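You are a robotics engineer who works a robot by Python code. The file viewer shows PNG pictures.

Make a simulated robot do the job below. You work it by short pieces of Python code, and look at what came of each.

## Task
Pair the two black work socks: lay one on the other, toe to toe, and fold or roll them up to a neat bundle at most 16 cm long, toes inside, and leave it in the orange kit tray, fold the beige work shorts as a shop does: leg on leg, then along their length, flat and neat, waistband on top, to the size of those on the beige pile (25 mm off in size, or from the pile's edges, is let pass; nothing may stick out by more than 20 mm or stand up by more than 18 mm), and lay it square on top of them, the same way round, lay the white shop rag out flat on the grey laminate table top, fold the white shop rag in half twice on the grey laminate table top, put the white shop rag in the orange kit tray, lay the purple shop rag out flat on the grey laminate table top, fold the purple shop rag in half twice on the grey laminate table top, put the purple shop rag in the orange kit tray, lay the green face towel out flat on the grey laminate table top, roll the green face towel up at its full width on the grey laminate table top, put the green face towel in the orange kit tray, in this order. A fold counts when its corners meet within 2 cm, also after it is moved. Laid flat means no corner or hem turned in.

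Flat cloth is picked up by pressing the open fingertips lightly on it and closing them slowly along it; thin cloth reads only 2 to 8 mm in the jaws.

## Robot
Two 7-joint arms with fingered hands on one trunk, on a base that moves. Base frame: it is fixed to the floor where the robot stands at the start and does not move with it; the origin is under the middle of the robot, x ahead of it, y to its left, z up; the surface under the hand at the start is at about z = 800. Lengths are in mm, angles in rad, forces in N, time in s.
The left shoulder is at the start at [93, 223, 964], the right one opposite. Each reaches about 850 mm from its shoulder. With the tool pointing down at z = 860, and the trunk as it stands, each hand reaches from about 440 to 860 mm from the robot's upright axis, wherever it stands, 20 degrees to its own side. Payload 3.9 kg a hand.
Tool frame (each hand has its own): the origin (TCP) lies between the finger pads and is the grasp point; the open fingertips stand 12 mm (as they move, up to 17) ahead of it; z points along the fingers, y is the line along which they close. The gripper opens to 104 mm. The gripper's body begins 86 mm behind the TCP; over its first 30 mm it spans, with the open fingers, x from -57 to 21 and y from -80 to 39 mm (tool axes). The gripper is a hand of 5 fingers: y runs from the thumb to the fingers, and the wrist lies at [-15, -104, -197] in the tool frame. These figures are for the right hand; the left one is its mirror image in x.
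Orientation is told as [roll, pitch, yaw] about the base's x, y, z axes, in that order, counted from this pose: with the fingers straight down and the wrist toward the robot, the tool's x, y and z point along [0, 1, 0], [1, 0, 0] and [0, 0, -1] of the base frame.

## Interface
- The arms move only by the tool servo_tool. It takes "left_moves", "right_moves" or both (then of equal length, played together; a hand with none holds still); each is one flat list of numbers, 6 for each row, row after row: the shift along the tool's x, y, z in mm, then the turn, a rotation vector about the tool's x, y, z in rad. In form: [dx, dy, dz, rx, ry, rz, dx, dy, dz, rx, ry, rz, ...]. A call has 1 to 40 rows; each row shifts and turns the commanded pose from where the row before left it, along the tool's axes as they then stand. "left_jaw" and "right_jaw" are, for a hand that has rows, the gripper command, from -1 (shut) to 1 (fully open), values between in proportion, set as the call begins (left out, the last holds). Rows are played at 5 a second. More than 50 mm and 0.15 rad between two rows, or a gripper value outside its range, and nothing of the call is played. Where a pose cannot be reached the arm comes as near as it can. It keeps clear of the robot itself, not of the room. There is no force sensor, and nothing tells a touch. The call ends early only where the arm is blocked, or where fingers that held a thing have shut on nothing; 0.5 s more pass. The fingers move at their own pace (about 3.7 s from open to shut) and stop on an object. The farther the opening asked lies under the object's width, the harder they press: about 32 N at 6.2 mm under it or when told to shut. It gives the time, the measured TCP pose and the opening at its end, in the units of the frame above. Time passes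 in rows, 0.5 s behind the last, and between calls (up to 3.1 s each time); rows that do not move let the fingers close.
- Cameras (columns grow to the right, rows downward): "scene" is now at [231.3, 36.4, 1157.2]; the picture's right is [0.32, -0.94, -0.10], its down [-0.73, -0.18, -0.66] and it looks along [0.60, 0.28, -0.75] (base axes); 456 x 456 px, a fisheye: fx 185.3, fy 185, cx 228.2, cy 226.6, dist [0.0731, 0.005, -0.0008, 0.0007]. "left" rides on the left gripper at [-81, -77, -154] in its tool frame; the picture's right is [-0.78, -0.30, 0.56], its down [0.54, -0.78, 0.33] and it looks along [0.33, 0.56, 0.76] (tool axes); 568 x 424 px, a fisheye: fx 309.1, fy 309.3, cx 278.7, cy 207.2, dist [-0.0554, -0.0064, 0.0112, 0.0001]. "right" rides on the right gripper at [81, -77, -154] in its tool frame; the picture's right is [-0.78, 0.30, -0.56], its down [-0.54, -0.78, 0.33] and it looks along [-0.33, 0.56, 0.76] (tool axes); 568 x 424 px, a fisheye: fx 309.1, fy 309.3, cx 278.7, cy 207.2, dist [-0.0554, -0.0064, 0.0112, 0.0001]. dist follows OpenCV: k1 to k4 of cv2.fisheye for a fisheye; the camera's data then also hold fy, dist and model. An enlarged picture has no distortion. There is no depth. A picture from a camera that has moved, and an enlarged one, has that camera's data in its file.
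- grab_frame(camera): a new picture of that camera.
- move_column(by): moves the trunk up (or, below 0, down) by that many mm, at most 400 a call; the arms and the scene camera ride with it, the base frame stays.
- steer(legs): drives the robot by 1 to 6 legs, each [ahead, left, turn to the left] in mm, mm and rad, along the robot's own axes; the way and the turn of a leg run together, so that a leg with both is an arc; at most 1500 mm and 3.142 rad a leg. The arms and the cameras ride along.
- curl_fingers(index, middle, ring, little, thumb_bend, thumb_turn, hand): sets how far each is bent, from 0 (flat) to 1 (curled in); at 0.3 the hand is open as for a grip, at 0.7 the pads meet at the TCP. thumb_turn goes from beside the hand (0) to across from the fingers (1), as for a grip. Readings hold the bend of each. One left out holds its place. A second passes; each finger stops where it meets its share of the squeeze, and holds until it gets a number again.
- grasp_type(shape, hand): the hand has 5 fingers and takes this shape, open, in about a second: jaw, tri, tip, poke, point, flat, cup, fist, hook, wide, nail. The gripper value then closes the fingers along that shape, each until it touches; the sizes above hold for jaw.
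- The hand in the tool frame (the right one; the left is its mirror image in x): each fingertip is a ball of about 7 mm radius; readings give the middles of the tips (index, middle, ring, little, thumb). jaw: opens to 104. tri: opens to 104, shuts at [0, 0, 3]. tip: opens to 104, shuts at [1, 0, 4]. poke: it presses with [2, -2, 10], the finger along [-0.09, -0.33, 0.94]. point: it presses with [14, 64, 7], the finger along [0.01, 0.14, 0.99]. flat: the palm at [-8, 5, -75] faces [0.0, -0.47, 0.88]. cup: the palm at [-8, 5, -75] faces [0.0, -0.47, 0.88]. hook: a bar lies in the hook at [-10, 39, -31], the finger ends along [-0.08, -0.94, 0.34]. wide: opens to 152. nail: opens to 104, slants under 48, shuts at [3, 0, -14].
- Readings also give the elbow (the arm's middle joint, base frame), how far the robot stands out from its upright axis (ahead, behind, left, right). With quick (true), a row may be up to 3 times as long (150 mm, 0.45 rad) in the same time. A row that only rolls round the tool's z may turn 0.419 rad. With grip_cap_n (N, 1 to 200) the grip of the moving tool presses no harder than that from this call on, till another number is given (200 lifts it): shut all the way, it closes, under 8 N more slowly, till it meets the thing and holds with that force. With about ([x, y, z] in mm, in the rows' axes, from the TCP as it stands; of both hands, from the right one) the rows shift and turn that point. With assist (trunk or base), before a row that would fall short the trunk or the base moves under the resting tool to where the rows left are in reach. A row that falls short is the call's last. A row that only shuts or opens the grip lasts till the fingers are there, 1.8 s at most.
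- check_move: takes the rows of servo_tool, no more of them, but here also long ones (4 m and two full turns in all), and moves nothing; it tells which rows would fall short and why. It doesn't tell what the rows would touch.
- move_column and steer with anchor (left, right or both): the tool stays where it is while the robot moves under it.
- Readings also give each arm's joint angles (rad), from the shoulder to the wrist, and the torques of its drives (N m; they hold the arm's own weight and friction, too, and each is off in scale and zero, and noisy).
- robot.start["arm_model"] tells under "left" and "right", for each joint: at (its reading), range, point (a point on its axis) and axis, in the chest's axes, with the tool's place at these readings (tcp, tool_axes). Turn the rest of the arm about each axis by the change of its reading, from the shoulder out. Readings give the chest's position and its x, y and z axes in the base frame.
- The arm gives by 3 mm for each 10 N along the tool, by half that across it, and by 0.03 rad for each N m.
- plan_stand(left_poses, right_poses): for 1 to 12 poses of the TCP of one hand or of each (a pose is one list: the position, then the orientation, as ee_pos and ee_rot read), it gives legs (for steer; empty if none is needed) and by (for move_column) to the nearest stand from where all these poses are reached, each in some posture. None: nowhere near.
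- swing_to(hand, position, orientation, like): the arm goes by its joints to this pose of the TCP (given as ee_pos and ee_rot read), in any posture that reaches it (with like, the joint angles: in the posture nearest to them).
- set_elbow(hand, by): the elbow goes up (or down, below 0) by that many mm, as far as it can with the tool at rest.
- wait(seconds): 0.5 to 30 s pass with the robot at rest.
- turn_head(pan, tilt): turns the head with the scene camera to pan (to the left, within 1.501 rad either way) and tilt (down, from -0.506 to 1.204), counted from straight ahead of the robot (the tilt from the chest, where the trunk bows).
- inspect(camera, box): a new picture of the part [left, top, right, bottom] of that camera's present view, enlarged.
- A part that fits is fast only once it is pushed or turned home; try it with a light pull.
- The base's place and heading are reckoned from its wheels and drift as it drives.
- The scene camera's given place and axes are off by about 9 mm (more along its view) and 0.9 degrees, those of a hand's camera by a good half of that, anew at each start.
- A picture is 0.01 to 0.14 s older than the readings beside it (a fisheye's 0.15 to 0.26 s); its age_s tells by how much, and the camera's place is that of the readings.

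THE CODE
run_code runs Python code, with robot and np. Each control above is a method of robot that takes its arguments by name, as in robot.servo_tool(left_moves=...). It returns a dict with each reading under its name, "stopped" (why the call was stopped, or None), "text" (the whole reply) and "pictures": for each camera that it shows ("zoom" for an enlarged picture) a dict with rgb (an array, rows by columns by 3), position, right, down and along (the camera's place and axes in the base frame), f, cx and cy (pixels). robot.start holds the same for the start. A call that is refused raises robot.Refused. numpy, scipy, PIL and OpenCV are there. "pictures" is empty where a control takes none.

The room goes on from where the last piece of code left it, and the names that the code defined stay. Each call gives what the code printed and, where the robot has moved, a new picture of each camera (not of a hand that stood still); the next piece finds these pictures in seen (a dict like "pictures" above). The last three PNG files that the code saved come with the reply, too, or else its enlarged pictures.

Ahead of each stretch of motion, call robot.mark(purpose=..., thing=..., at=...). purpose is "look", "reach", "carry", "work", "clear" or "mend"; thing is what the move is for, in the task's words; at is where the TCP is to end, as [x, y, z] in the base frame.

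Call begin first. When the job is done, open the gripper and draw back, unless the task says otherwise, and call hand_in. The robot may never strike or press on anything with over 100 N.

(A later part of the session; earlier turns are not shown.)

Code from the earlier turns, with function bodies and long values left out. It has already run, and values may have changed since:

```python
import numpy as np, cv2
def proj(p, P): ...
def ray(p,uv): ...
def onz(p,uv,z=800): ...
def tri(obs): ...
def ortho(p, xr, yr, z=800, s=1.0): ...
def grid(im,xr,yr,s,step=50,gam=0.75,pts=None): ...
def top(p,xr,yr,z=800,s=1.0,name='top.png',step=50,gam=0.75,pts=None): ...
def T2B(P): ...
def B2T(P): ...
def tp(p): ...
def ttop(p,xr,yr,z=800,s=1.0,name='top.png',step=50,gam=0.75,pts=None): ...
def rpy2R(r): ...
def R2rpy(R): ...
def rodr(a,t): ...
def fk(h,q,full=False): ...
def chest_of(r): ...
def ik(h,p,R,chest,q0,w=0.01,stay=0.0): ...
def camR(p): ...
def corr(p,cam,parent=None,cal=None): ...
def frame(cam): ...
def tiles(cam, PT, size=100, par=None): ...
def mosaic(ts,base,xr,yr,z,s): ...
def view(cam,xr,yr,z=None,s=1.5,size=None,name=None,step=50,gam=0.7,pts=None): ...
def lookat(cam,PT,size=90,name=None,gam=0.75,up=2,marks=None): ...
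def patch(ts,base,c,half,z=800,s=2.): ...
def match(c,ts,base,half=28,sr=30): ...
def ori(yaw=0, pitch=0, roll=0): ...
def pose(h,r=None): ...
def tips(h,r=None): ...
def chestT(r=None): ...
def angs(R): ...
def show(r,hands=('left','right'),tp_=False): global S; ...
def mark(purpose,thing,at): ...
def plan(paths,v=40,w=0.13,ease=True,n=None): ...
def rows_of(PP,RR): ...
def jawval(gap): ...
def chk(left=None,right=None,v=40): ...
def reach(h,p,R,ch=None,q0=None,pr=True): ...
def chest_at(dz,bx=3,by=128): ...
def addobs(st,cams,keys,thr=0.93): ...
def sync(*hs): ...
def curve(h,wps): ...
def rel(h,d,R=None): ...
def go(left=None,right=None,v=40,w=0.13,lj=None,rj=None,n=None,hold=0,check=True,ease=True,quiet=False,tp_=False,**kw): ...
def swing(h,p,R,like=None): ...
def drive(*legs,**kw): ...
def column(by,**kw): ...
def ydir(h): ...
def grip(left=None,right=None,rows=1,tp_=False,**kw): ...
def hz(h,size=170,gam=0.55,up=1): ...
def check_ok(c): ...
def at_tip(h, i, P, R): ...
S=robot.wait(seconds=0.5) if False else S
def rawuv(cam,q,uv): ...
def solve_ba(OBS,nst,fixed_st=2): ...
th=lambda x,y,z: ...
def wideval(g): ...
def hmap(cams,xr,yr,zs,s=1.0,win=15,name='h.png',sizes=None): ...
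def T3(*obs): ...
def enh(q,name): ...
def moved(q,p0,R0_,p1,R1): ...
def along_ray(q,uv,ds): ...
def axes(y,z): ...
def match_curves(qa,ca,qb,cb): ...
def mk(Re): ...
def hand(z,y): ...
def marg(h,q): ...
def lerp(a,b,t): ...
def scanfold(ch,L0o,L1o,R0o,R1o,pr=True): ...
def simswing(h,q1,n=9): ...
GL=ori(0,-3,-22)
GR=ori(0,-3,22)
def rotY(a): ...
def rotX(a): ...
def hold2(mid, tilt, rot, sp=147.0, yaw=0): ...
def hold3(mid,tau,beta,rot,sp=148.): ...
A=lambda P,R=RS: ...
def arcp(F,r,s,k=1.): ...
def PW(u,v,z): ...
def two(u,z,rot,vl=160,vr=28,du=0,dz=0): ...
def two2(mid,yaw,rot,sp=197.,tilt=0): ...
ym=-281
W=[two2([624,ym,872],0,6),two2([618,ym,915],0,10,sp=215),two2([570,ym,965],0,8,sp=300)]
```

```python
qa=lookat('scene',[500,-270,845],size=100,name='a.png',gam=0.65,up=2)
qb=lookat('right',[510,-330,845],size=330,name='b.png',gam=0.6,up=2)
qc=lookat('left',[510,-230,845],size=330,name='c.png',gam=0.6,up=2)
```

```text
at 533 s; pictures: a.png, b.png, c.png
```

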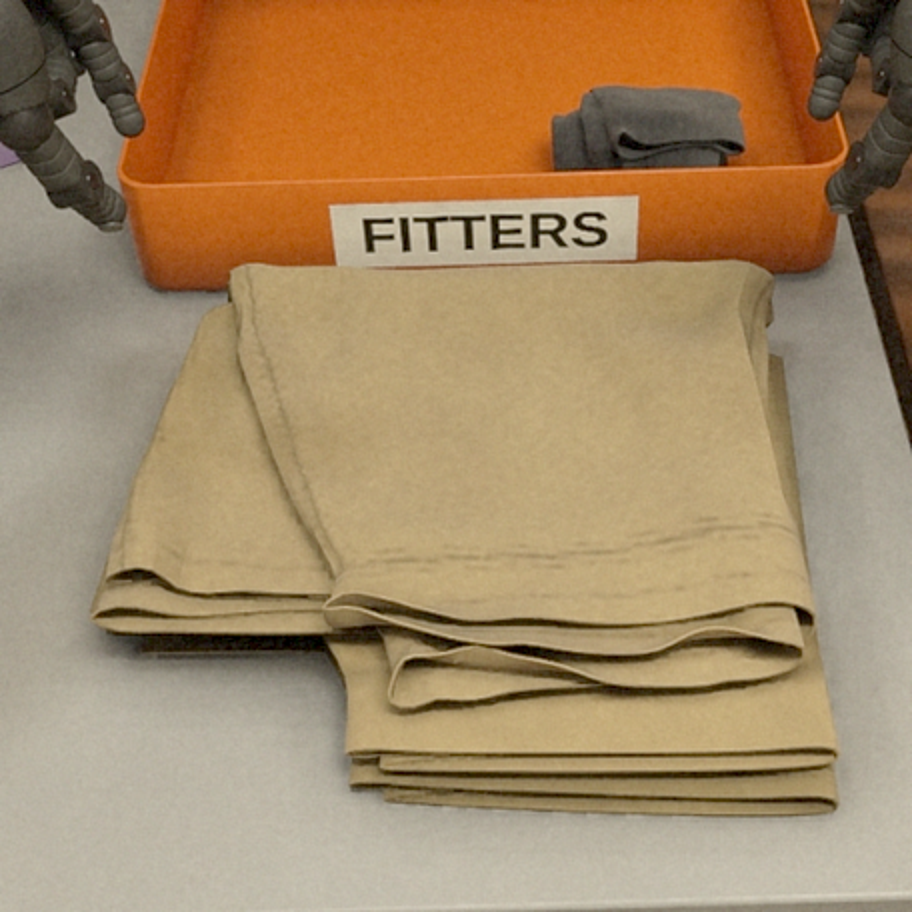

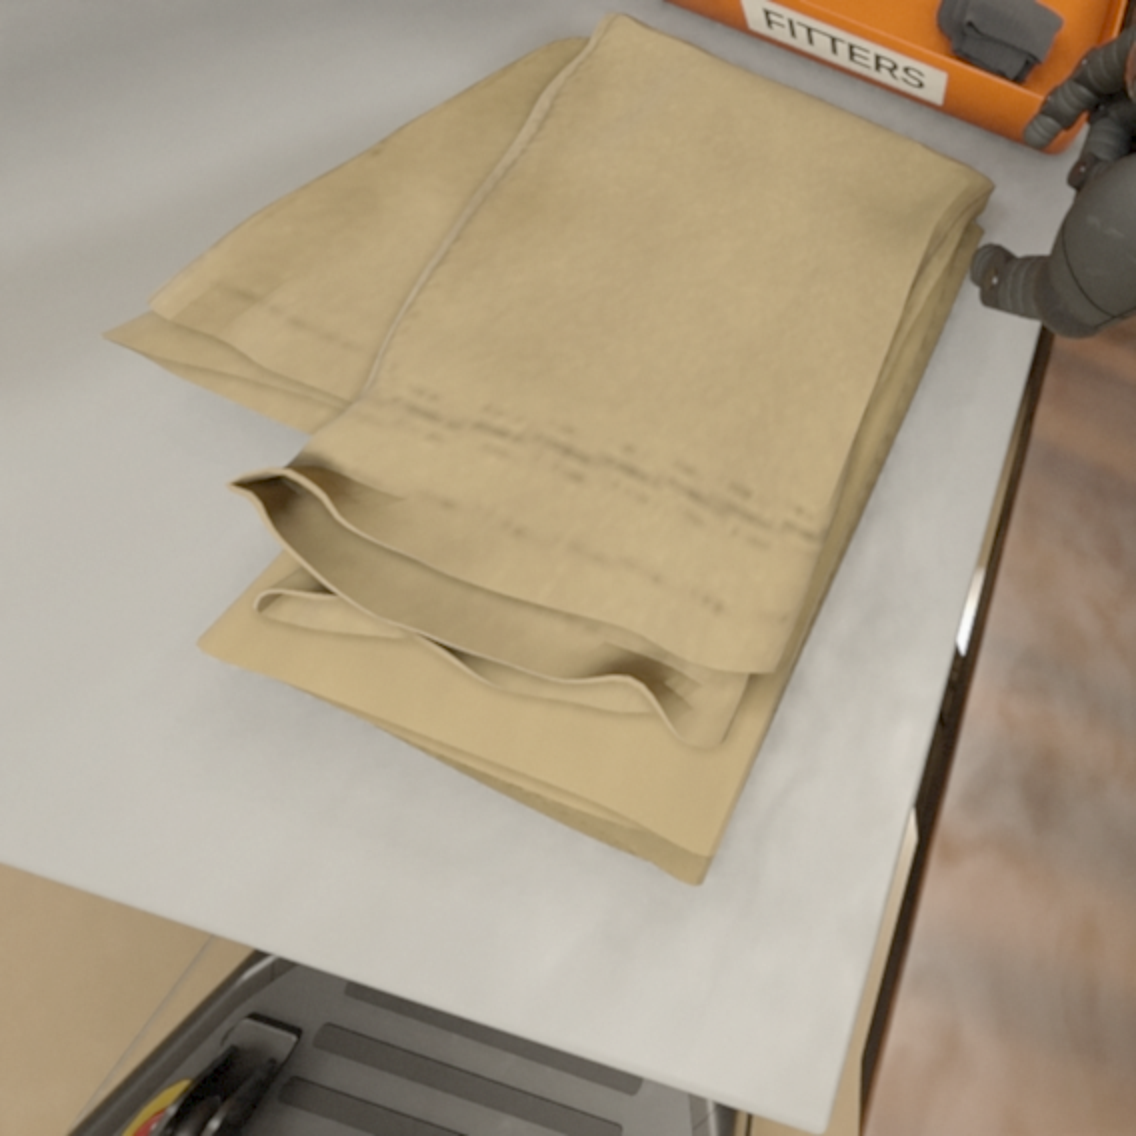

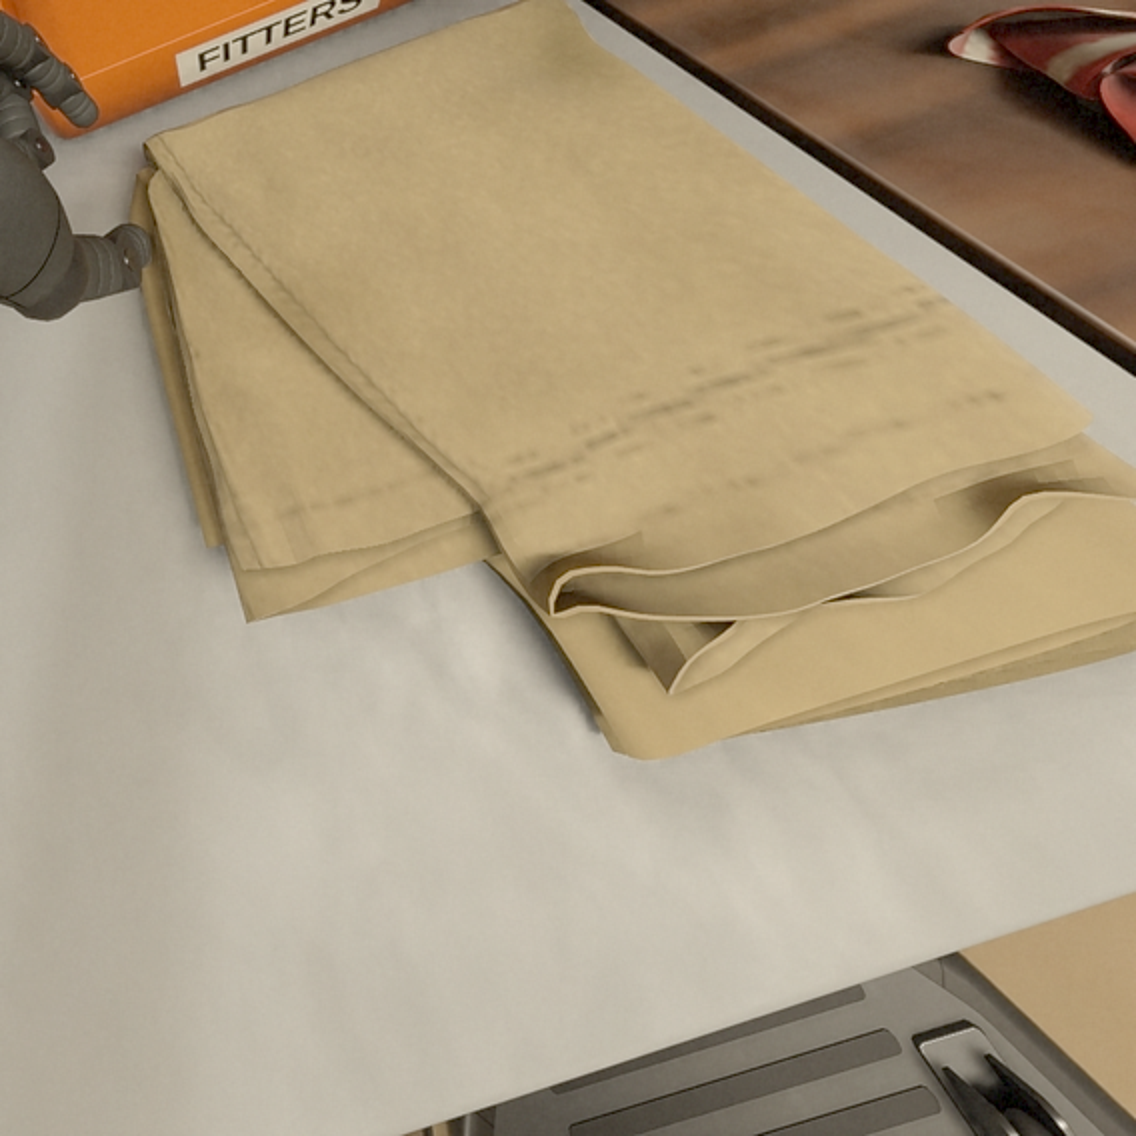

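```python
pts={'top waist corner':[(qa,(323,609)),(qb,(230,485)),(qc,(552,615))],
'top waist curl':[(qa,(355,594)),(qb,(290,468)),(qc,(585,567))],
'low waist corner':[(qa,(390,700)),(qb,(256,603)),(qc,(671,692))],
'waist centre top':[(qa,(812,612)),(qb,(778,671)),(qc,(1092,420))],
'waist centre inner':[(qa,(802,650)),(qb,(718,743))],
'inner bump':[(qa,(715,626)),(qb,(630,676)),(qc,(1045,493))],
'hem low outer':[(qa,(91,614)),(qb,(104,336)),(qc,(247,622))],
'hem up outer':[(qa,(108,577)),(qb,(151,304)),(qc,(243,570))],
'crease left':[(qa,(240,266)),(qb,(613,14)),(qc,(152,137))],
'crease right':[(qa,(774,277)),(qb,(995,186))],
'pile waist L':[(qa,(346,753)),(qb,(197,644))],
'pile waist R':[(qa,(837,751)),(qb,(710,858))]}
for k,v_ in pts.items(): print(k,end=': '); T3(*v_)
Z,C=hmap(['scene','right'],(340,680),(-440,-80),list(range(820,890,2)),s=1.5,win=16,name='h.png',sizes={'scene':60,'right':150})
Z,C=hmap(['scene','left'],(340,680),(-440,-80),list(range(820,890,2)),s=1.5,win=16,name='h2.png',sizes={'scene':60,'left':150})
```

```text
top waist corner: [ 408.  -215.5  860.4] [0.1 0.4 0.4]
top waist curl: [ 415.7 -229.8  863.5] [3.  1.3 3.3]
low waist corner: [ 379.8 -240.7  839.6] [1.4 1.8 0.8]
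waist centre top: [ 408.1 -410.5  850.9] [1.9 2.5 1.8]
waist centre inner: [ 389.8 -402.9  850.7] [0.5 0.5]
inner bump: [ 398.1 -368.5  859. ] [1.5 1.6 1.6]
hem low outer: [ 426.3 -115.7  839.2] [0.7 0.8 0.9]
hem up outer: [ 440.7 -121.7  845.3] [0.9 1.6 1.3]
crease left: [ 633.6 -158.6  861.7] [0.8 1.3 2. ]
crease right: [ 625.7 -420.3  852.7] [0.9 0.9]
pile waist L: [ 364.  -224.   824.6] [0.4 0.4]
pile waist R: [ 359.4 -415.3  825.6] [0.5 0.5]
at 533 s; pictures: h.png, h2.png
```

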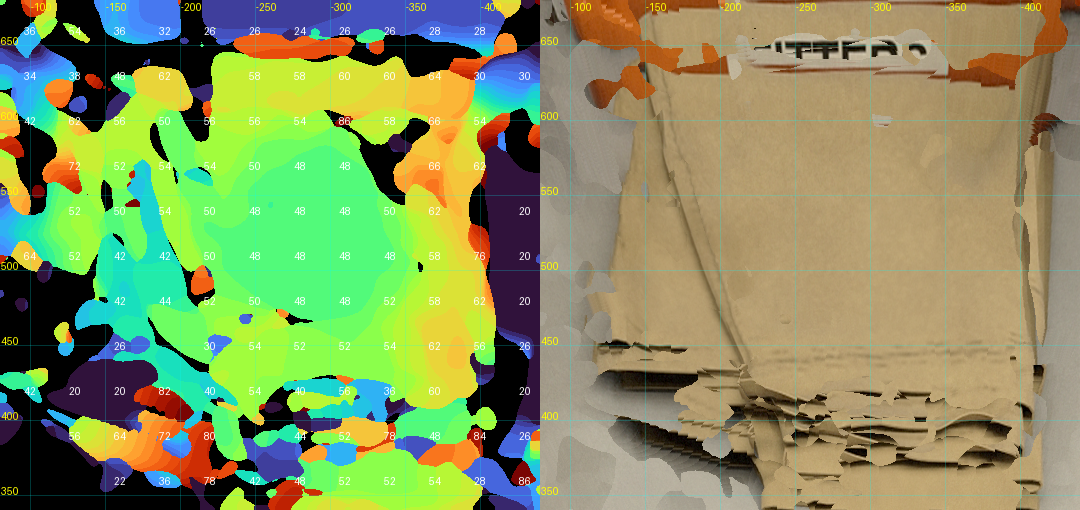

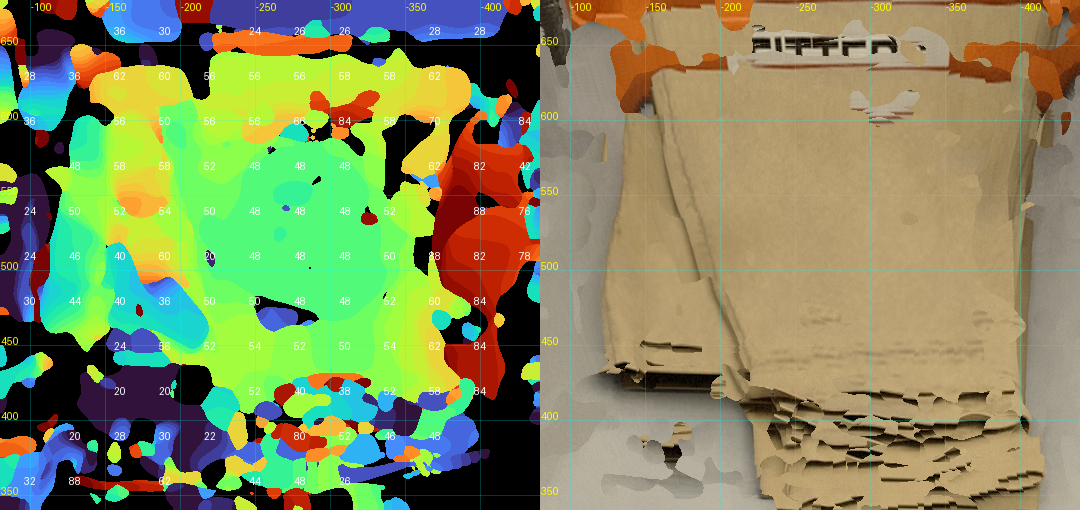

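```python
import inspect as _i
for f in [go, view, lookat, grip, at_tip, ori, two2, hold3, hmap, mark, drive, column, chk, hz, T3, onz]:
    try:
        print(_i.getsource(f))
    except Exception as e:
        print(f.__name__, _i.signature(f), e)
print(pose('left'), pose('right'))
```

```text
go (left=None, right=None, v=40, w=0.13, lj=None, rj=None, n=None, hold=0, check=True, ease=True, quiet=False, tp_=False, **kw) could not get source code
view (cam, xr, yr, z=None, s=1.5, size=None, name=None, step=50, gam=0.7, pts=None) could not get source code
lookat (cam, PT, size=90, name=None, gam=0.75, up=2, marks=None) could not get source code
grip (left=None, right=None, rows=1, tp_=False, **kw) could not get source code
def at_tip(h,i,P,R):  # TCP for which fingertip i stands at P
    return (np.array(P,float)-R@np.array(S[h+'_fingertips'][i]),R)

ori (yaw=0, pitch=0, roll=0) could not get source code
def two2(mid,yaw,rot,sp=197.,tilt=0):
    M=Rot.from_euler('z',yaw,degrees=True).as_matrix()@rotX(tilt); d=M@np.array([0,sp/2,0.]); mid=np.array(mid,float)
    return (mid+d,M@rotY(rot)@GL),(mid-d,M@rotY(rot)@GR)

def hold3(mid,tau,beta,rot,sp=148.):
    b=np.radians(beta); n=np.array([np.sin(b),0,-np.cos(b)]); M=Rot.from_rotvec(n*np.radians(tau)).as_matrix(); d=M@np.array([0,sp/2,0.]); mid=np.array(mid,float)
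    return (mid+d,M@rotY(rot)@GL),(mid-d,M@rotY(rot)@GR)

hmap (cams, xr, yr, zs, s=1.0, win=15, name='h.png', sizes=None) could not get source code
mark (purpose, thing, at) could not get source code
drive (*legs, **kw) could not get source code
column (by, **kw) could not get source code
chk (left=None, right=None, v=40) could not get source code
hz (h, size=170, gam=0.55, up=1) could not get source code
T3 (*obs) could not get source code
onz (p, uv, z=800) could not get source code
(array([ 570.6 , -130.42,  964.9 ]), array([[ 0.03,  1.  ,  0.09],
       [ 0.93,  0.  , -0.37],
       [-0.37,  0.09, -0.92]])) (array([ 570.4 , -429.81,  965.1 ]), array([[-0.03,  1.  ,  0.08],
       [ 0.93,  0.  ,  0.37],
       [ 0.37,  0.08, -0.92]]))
at 533 s; pictures: none, as the robot has not moved
```

```python
v1=view('scene',(300,720),(-470,-60),z=848,s=2,name='a.png')
v2=view('left',(300,720),(-470,-60),z=848,s=2,name='b.png')
v3=view('right',(300,720),(-470,-60),z=848,s=2,name='c.png')
print(type(v1))
```

```text
<class 'numpy.ndarray'>
at 533 s; pictures: a.png, b.png, c.png
```

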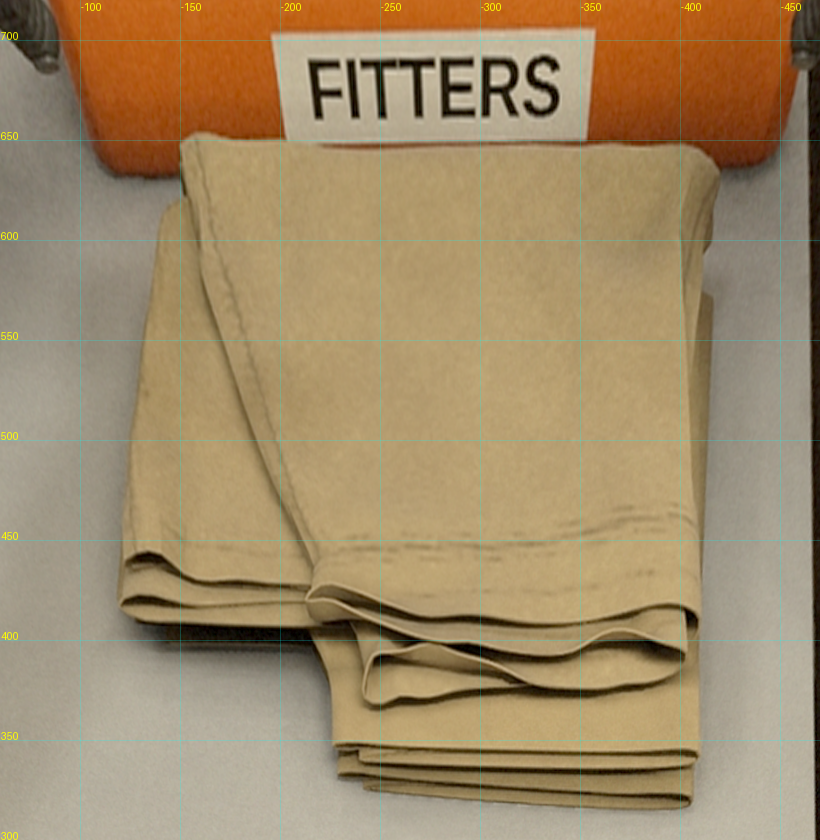

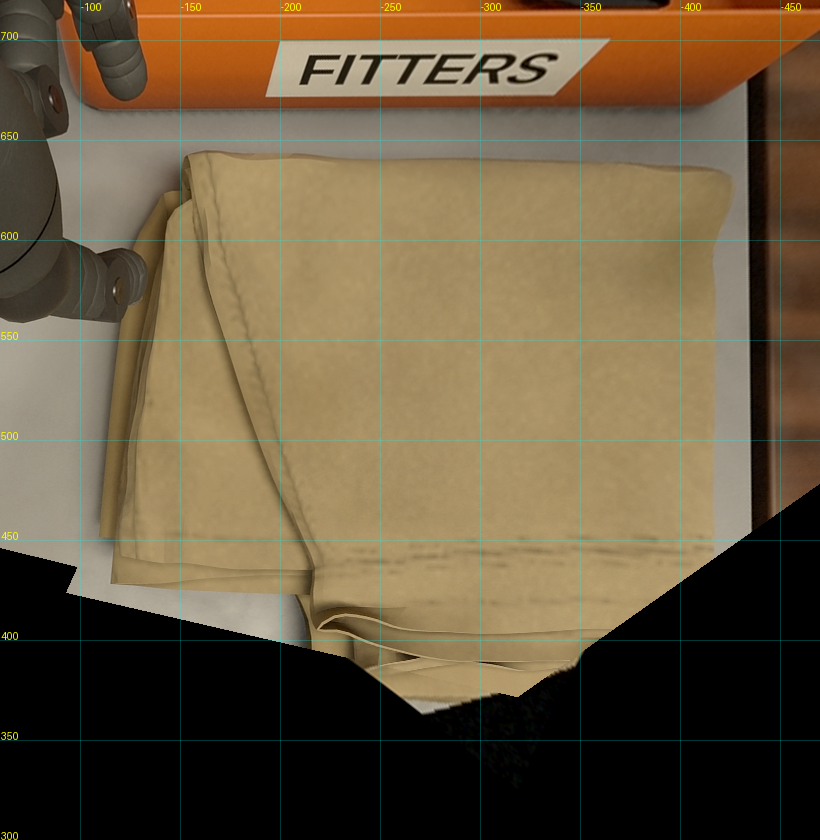

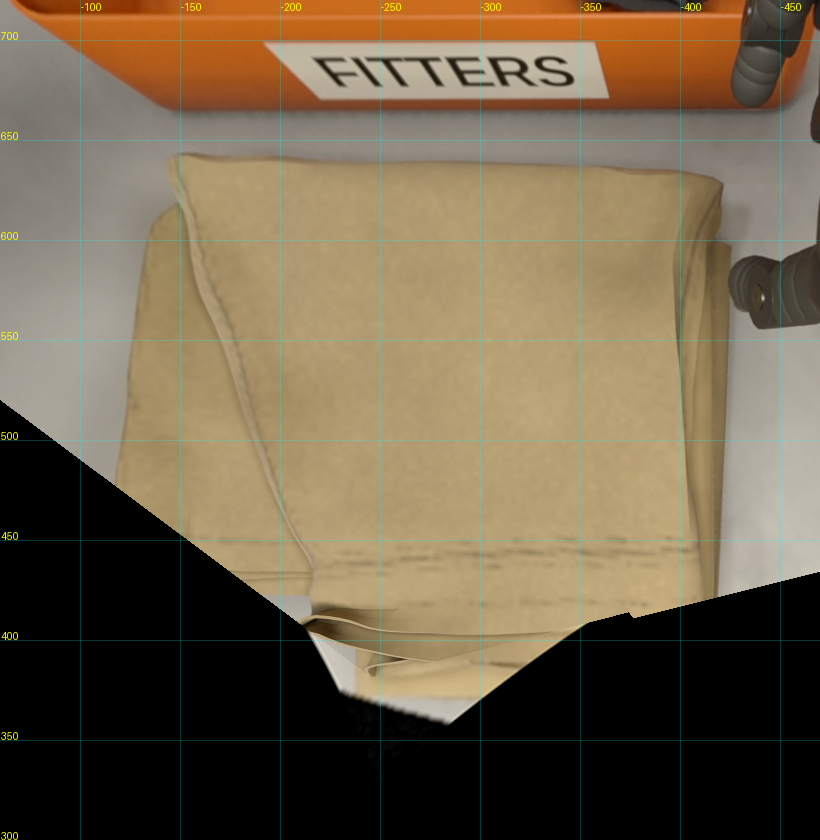

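```python
print(np.round(tips('left'),1)); print(np.round(np.array(S['left_fingertips']),1))
for rot in (45,52):
    W=two2((345,-320,872),0,rot,sp=140)
    print(rot, np.round(W[0][1],2))
    for h,w in zip(('left','right'),W):
        print(h,[np.round(w[0]+w[1]@np.array(t)).tolist() for t in S[h+'_fingertips']])
        cam=w[0]+w[1]@np.array([-81 if h=='left' else 81,-77,-154]); print('cam',np.round(cam))
    Wm=two2((440,-300,940),0,rot*0.6,sp=220)
    W2=two2((425,-320,848),0,rot,sp=140)
    print(chk(left=[Wm[0],W[0],W2[0]],right=[Wm[1],W[1],W2[1]])['text'][:500])
q=lookat('scene',(400,-315,845),size=130,name='a.png',up=2)
```

```text
[[ 599.7 -132.7  963.7]
 [ 564.3 -105.4 1005.1]
 [ 559.7  -86.7 1005.8]
 [ 558.4  -74.5 1008.4]
 [ 540.5 -132.2  959.2]]
[[ -0.7  28.9   4.4]
 [  8.1  -2.6 -47. ]
 [ 25.   -7.1 -55. ]
 [ 35.3  -8.1 -62.1]
 [ -0.5 -30.5   3.4]]
45 [[ 0.25  0.74  0.62]
 [ 0.93  0.   -0.37]
 [-0.28  0.67 -0.69]]
left [[369.0, -252.0, 889.0], [316.0, -225.0, 900.0], [312.0, -206.0, 898.0], [309.0, -194.0, 900.0], [324.0, -252.0, 849.0]]
cam [ 172. -267.  949.]
right [[370.0, -388.0, 889.0], [315.0, -416.0, 899.0], [311.0, -435.0, 899.0], [310.0, -447.0, 899.0], [325.0, -389.0, 850.0]]
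cam [ 172. -373.  949.]
every row is in reach
left fingertips at the last pose, as now bent (base frame): [[508.0, -82.0, 865.0], [448.0, -75.0, 876.0], [439.0, -59.0, 874.0], [432.0, -47.0, 876.0], [466.0, -96.0, 826.0]]
right fingertips at the last pose, as now bent (base frame): [[555.0, -211.0, 865.0], [513.0, -255.0, 875.0], [516.0, -273.0, 875.0], [519.0, -286.0, 876.0], [513.0, -226.0, 826.0]]
52 [[ 0.28  0.66  0.7 ]
 [ 0.93  0.   -0.37]
 [-0.25  0.75 -0.61]]
left [[367.0, -252.0, 891.0], [313.0, -225.0, 897.0], [309.0, -206.0, 894.0], [306.0, -194.0, 895.0], [327.0, -252.0, 847.0]]
cam [ 164. -267.  927.]
right [[367.0, -388.0, 891.0], [312.0, -416.0, 895.0], [308.0, -435.0, 894.0], [307.0, -447.0, 894.0], [328.0, -389.0, 848.0]]
cam [ 164. -373.  927.]
every row is in reach
left fingertips at the last pose, as now bent (base frame): [[506.0, -82.0, 868.0], [446.0, -76.0, 872.0], [436.0, -60.0, 870.0], [429.0, -48.0, 871.0], [469.0, -96.0, 824.0]]
right fingertips at the last pose, as now bent (base frame): [[552.0, -211.0, 868.0], [510.0, -256.0, 872.0], [513.0, -274.0, 871.0], [516.0, -286.0, 871.0], [516.0, -225.0, 824.0]]
at 533 s; pictures: scene, a.png
```

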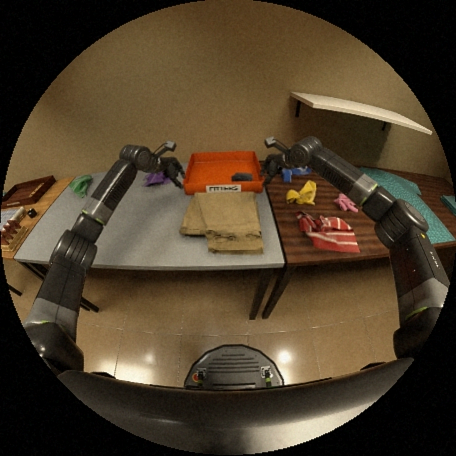

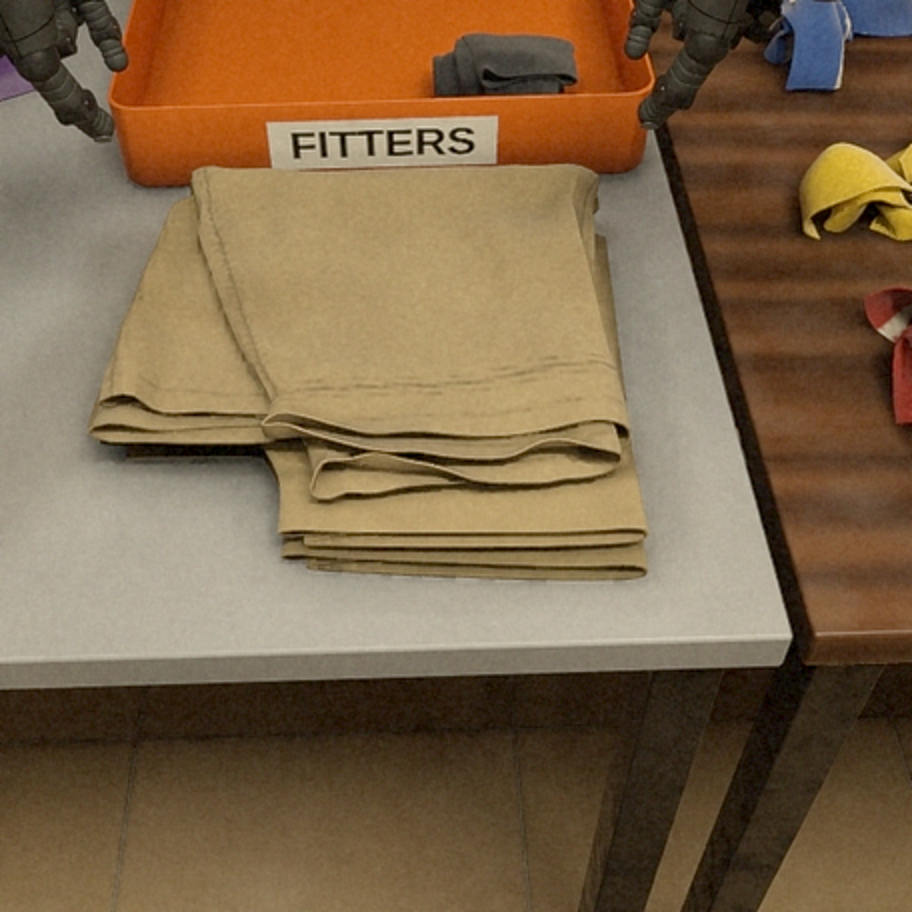

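```python
mark('reach','beige work shorts',(362,-250,864))
Wm=two2((450,-305,935),0,26,sp=215)
Wn=two2((378,-318,890),0,44,sp=150)
W=two2((362,-320,866),0,48,sp=138)
go(left=[Wm[0],Wn[0],W[0]],right=[Wm[1],Wn[1],W[1]],v=40,hold=3)
print(np.round(tips('left')[[0,4]],1),np.round(tips('right')[[0,4]],1))
qL=lookat('left',(405,-270,845),size=170,name='a.png',up=2)
qR=lookat('right',(405,-370,845),size=170,name='b.png',up=2)
qS=lookat('scene',(400,-315,845),size=80,name='c.png',up=2)
```

```text
t 536.1 stopped None baseT [-127. -307.] -0.002
  left [ 362.1 -249.5  866. ] ypr [  0.2  45.  -22.3] gap 43.0 q [ 0.34  0.58 -0.85  2.11 -0.58 -0.76  1.4 ] el [ -8.  84. 865.]
  right [ 361.8 -387.8  866.5] ypr [-0.  45.  22.2] gap 44.5 q [ 0.72  0.83 -1.31  2.13 -0.66 -0.94  1.84] el [  52. -757.  950.]
[[ 385.2 -251.7  883.7]
 [ 342.6 -251.3  842.4]] [[ 385.5 -385.5  884.4]
 [ 342.8 -386.6  843.5]]
at 536 s; pictures: scene, right, left, a.png, b.png, c.png
```

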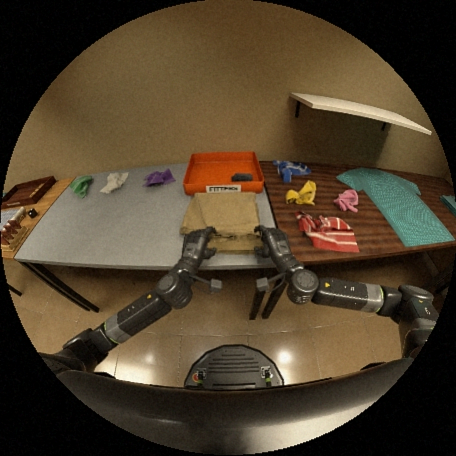

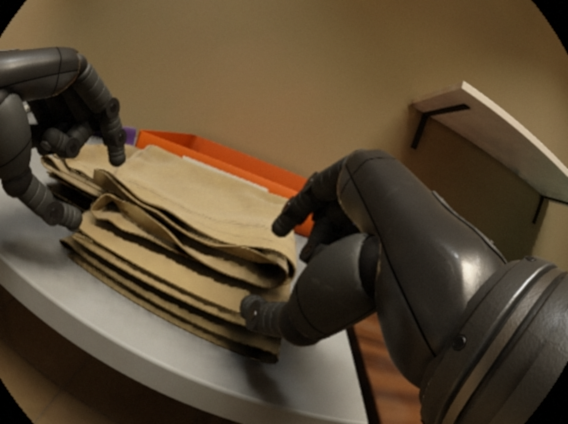

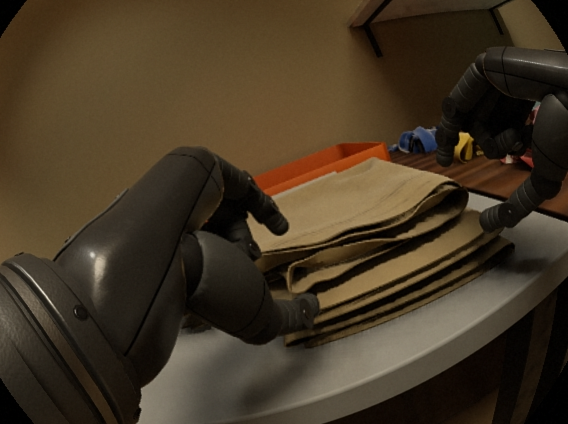

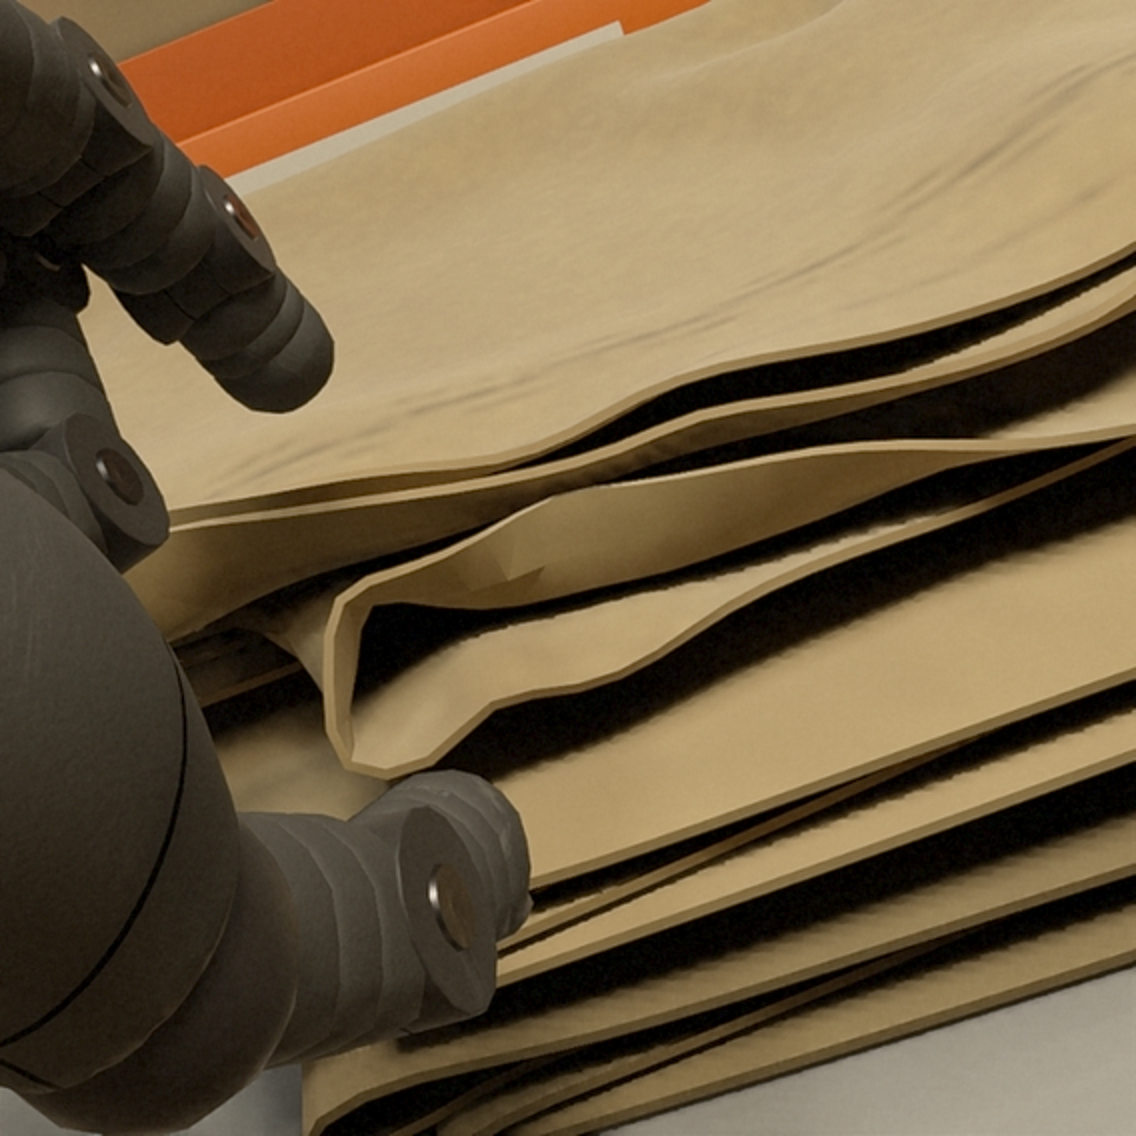

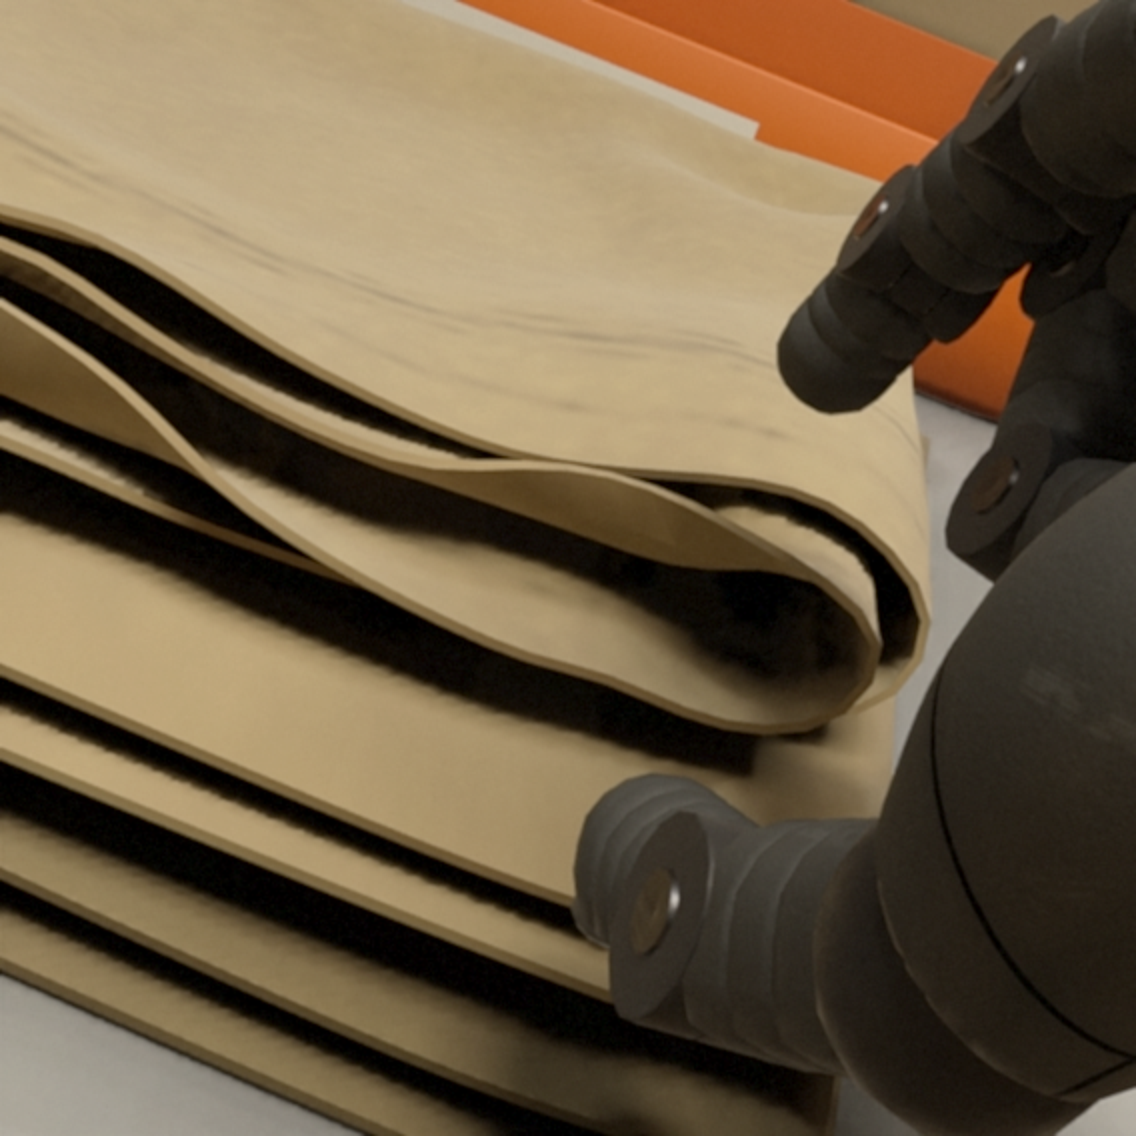

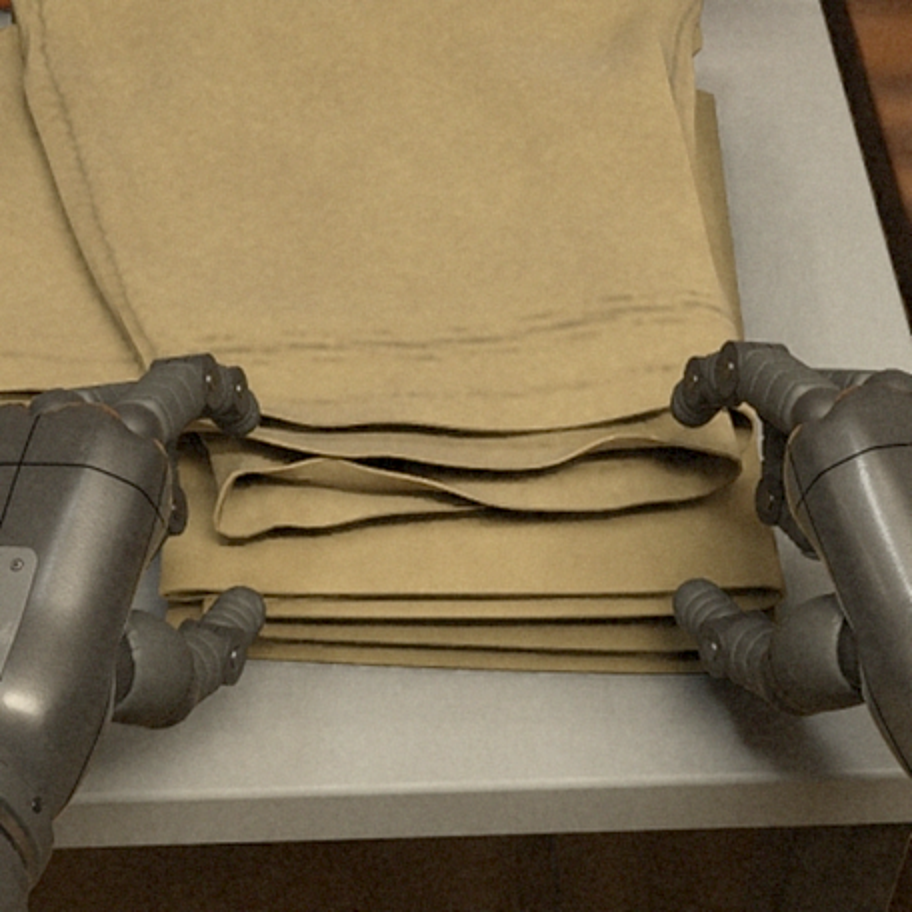

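```python
print('low corner',T3((qL,(385,778)),(qS,(228,540))))
print('low L2',T3((qL,(500,707)),(qS,(275,528))))
print('low L3',T3((qL,(735,610)),(qS,(385,517))))
print('low R',T3((qR,(760,735)),(qS,(690,503))))
print('low R2',T3((qR,(530,660)),(qS,(590,513))))
print('layer3 peak',T3((qL,(580,487)),(qS,(330,458))))
print('layer2 peak R',T3((qR,(600,468)),(qS,(640,436))))
print('layer1 L',T3((qL,(500,458)),(qS,(330,423))))
print('layer1 R',T3((qR,(740,478)),(qS,(675,411))))
print('pile edge L',T3((qL,(700,828)),(qS,(300,594))))
print('pile edge R',T3((qR,(400,830)),(qS,(620,596))))
print('thumb L',T3((qL,(462,835)),(qS,(243,607))),'thumb R',T3((qR,(645,840)),(qS,(697,602))))
print('idx L',T3((qL,(275,355)),(qS,(241,416))),'idx R',T3((qR,(835,355)),(qS,(692,406))))
```

```text
[ 375.4 -244.   836.9] [0.8 0.8]
low corner [ 375.42 -243.99  836.93]
[ 379.  -258.7  837.9] [0.6 0.6]
low L2 [ 379.03 -258.67  837.93]
[ 386.9 -290.6  833.6] [2.7 2.7]
low L3 [ 386.88 -290.64  833.65]
[ 388.6 -392.5  834.5] [3.8 3.8]
low R [ 388.64 -392.49  834.45]
[ 389.5 -362.5  831.1] [5.1 5.1]
low R2 [ 389.54 -362.5   831.07]
[ 393.8 -276.7  853.1] [0. 0.]
layer3 peak [ 393.84 -276.71  853.14]
[ 395.5 -369.3  857.2] [2.9 2.9]
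layer2 peak R [ 395.49 -369.3   857.23]
[ 407.7 -273.2  854.5] [3.5 3.5]
layer1 L [ 407.71 -273.2   854.52]
[ 405.5 -383.4  858.2] [0.4 0.4]
layer1 R [ 405.54 -383.38  858.24]
[ 359.7 -269.8  828.1] [3.1 3.1]
pile edge L [ 359.68 -269.82  828.07]
[ 358.9 -363.6  825.4] [1.2 1.2]
pile edge R [ 358.92 -363.55  825.4 ]
[ 343.5 -250.8  845.6] [0.3 0.3]
[ 344.2 -385.3  842.4] [0.3 0.3]
thumb L [ 343.47 -250.82  845.61] thumb R [ 344.24 -385.25  842.42]
[ 383.6 -250.7  885. ] [1.2 1.2]
[ 386.1 -385.8  882.5] [1.2 1.2]
idx L [ 383.58 -250.68  884.98] idx R [ 386.14 -385.82  882.46]
at 536 s; pictures: none, as the robot has not moved
```

```python
a=T3((qL,(448,898)),(qS,(235,655))); b=T3((qR,(657,903)),(qS,(714,647)))
c=T3((qL,(112,478)),(qS,(172,517)))
d=T3((qL,(120,950)),(qS,(158,675)))
print(a,b,c,d)
```

```text
[ 320.3 -249.5  854.4] [0.8 0.8]
[ 322.7 -386.9  850. ] [0.3 0.3]
[ 340.6 -234.5  891.7] [0.3 0.3]
[ 301.1 -229.8  872.2] [1.8 1.8]
[ 320.29 -249.54  854.39] [ 322.75 -386.86  849.97] [ 340.62 -234.52  891.7 ] [ 301.14 -229.76  872.15]
at 536 s; pictures: none, as the robot has not moved
```

```python
mark('reach','beige work shorts',(420,-254,863))
RL=lambda r: rotY(r)@GL
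RR=lambda r: rotY(r)@GR
L=[at_tip('left',4,(360,-254,834.5),RL(48)),at_tip('left',4,(380,-254,833),RL(50)),at_tip('left',4,(406,-254,838),RL(56))]
R_=[at_tip('right',4,(360,-382,845),RR(48)),at_tip('right',4,(380,-382,845),RR(50)),at_tip('right',4,(406,-382,844.5),RR(56))]
go(left=L,right=R_,v=14,hold=3)
print(np.round(tips('left')[[0,4]],1),np.round(tips('right')[[0,4]],1))
qL=lookat('left',(410,-290,845),size=190,name='a.png',up=2)
qR=lookat('right',(410,-345,845),size=190,name='b.png',up=2)
qS=lookat('scene',(420,-315,845),size=80,name='c.png',up=2)
```

```text
t 538.1 stopped None baseT [-127. -307.] -0.002
  left [ 422.2 -250.8  864.4] ypr [  0.1  52.8 -21.9] gap 41.7 q [ 0.37  0.47 -0.77  1.88 -0.8  -0.55  1.52] el [  7.  53. 854.]
  right [ 421.7 -382.7  869.4] ypr [-0.1 52.7 22.3] gap 44.5 q [ 0.74  0.73 -1.26  1.91 -0.85 -0.81  1.97] el [  70. -732.  937.]
[[ 442.7 -253.1  885.1]
 [ 406.  -250.9  839.8]] [[ 442.8 -380.4  890.3]
 [ 406.  -381.4  844.1]]
at 538 s; pictures: scene, right, left, a.png, b.png, c.png
```

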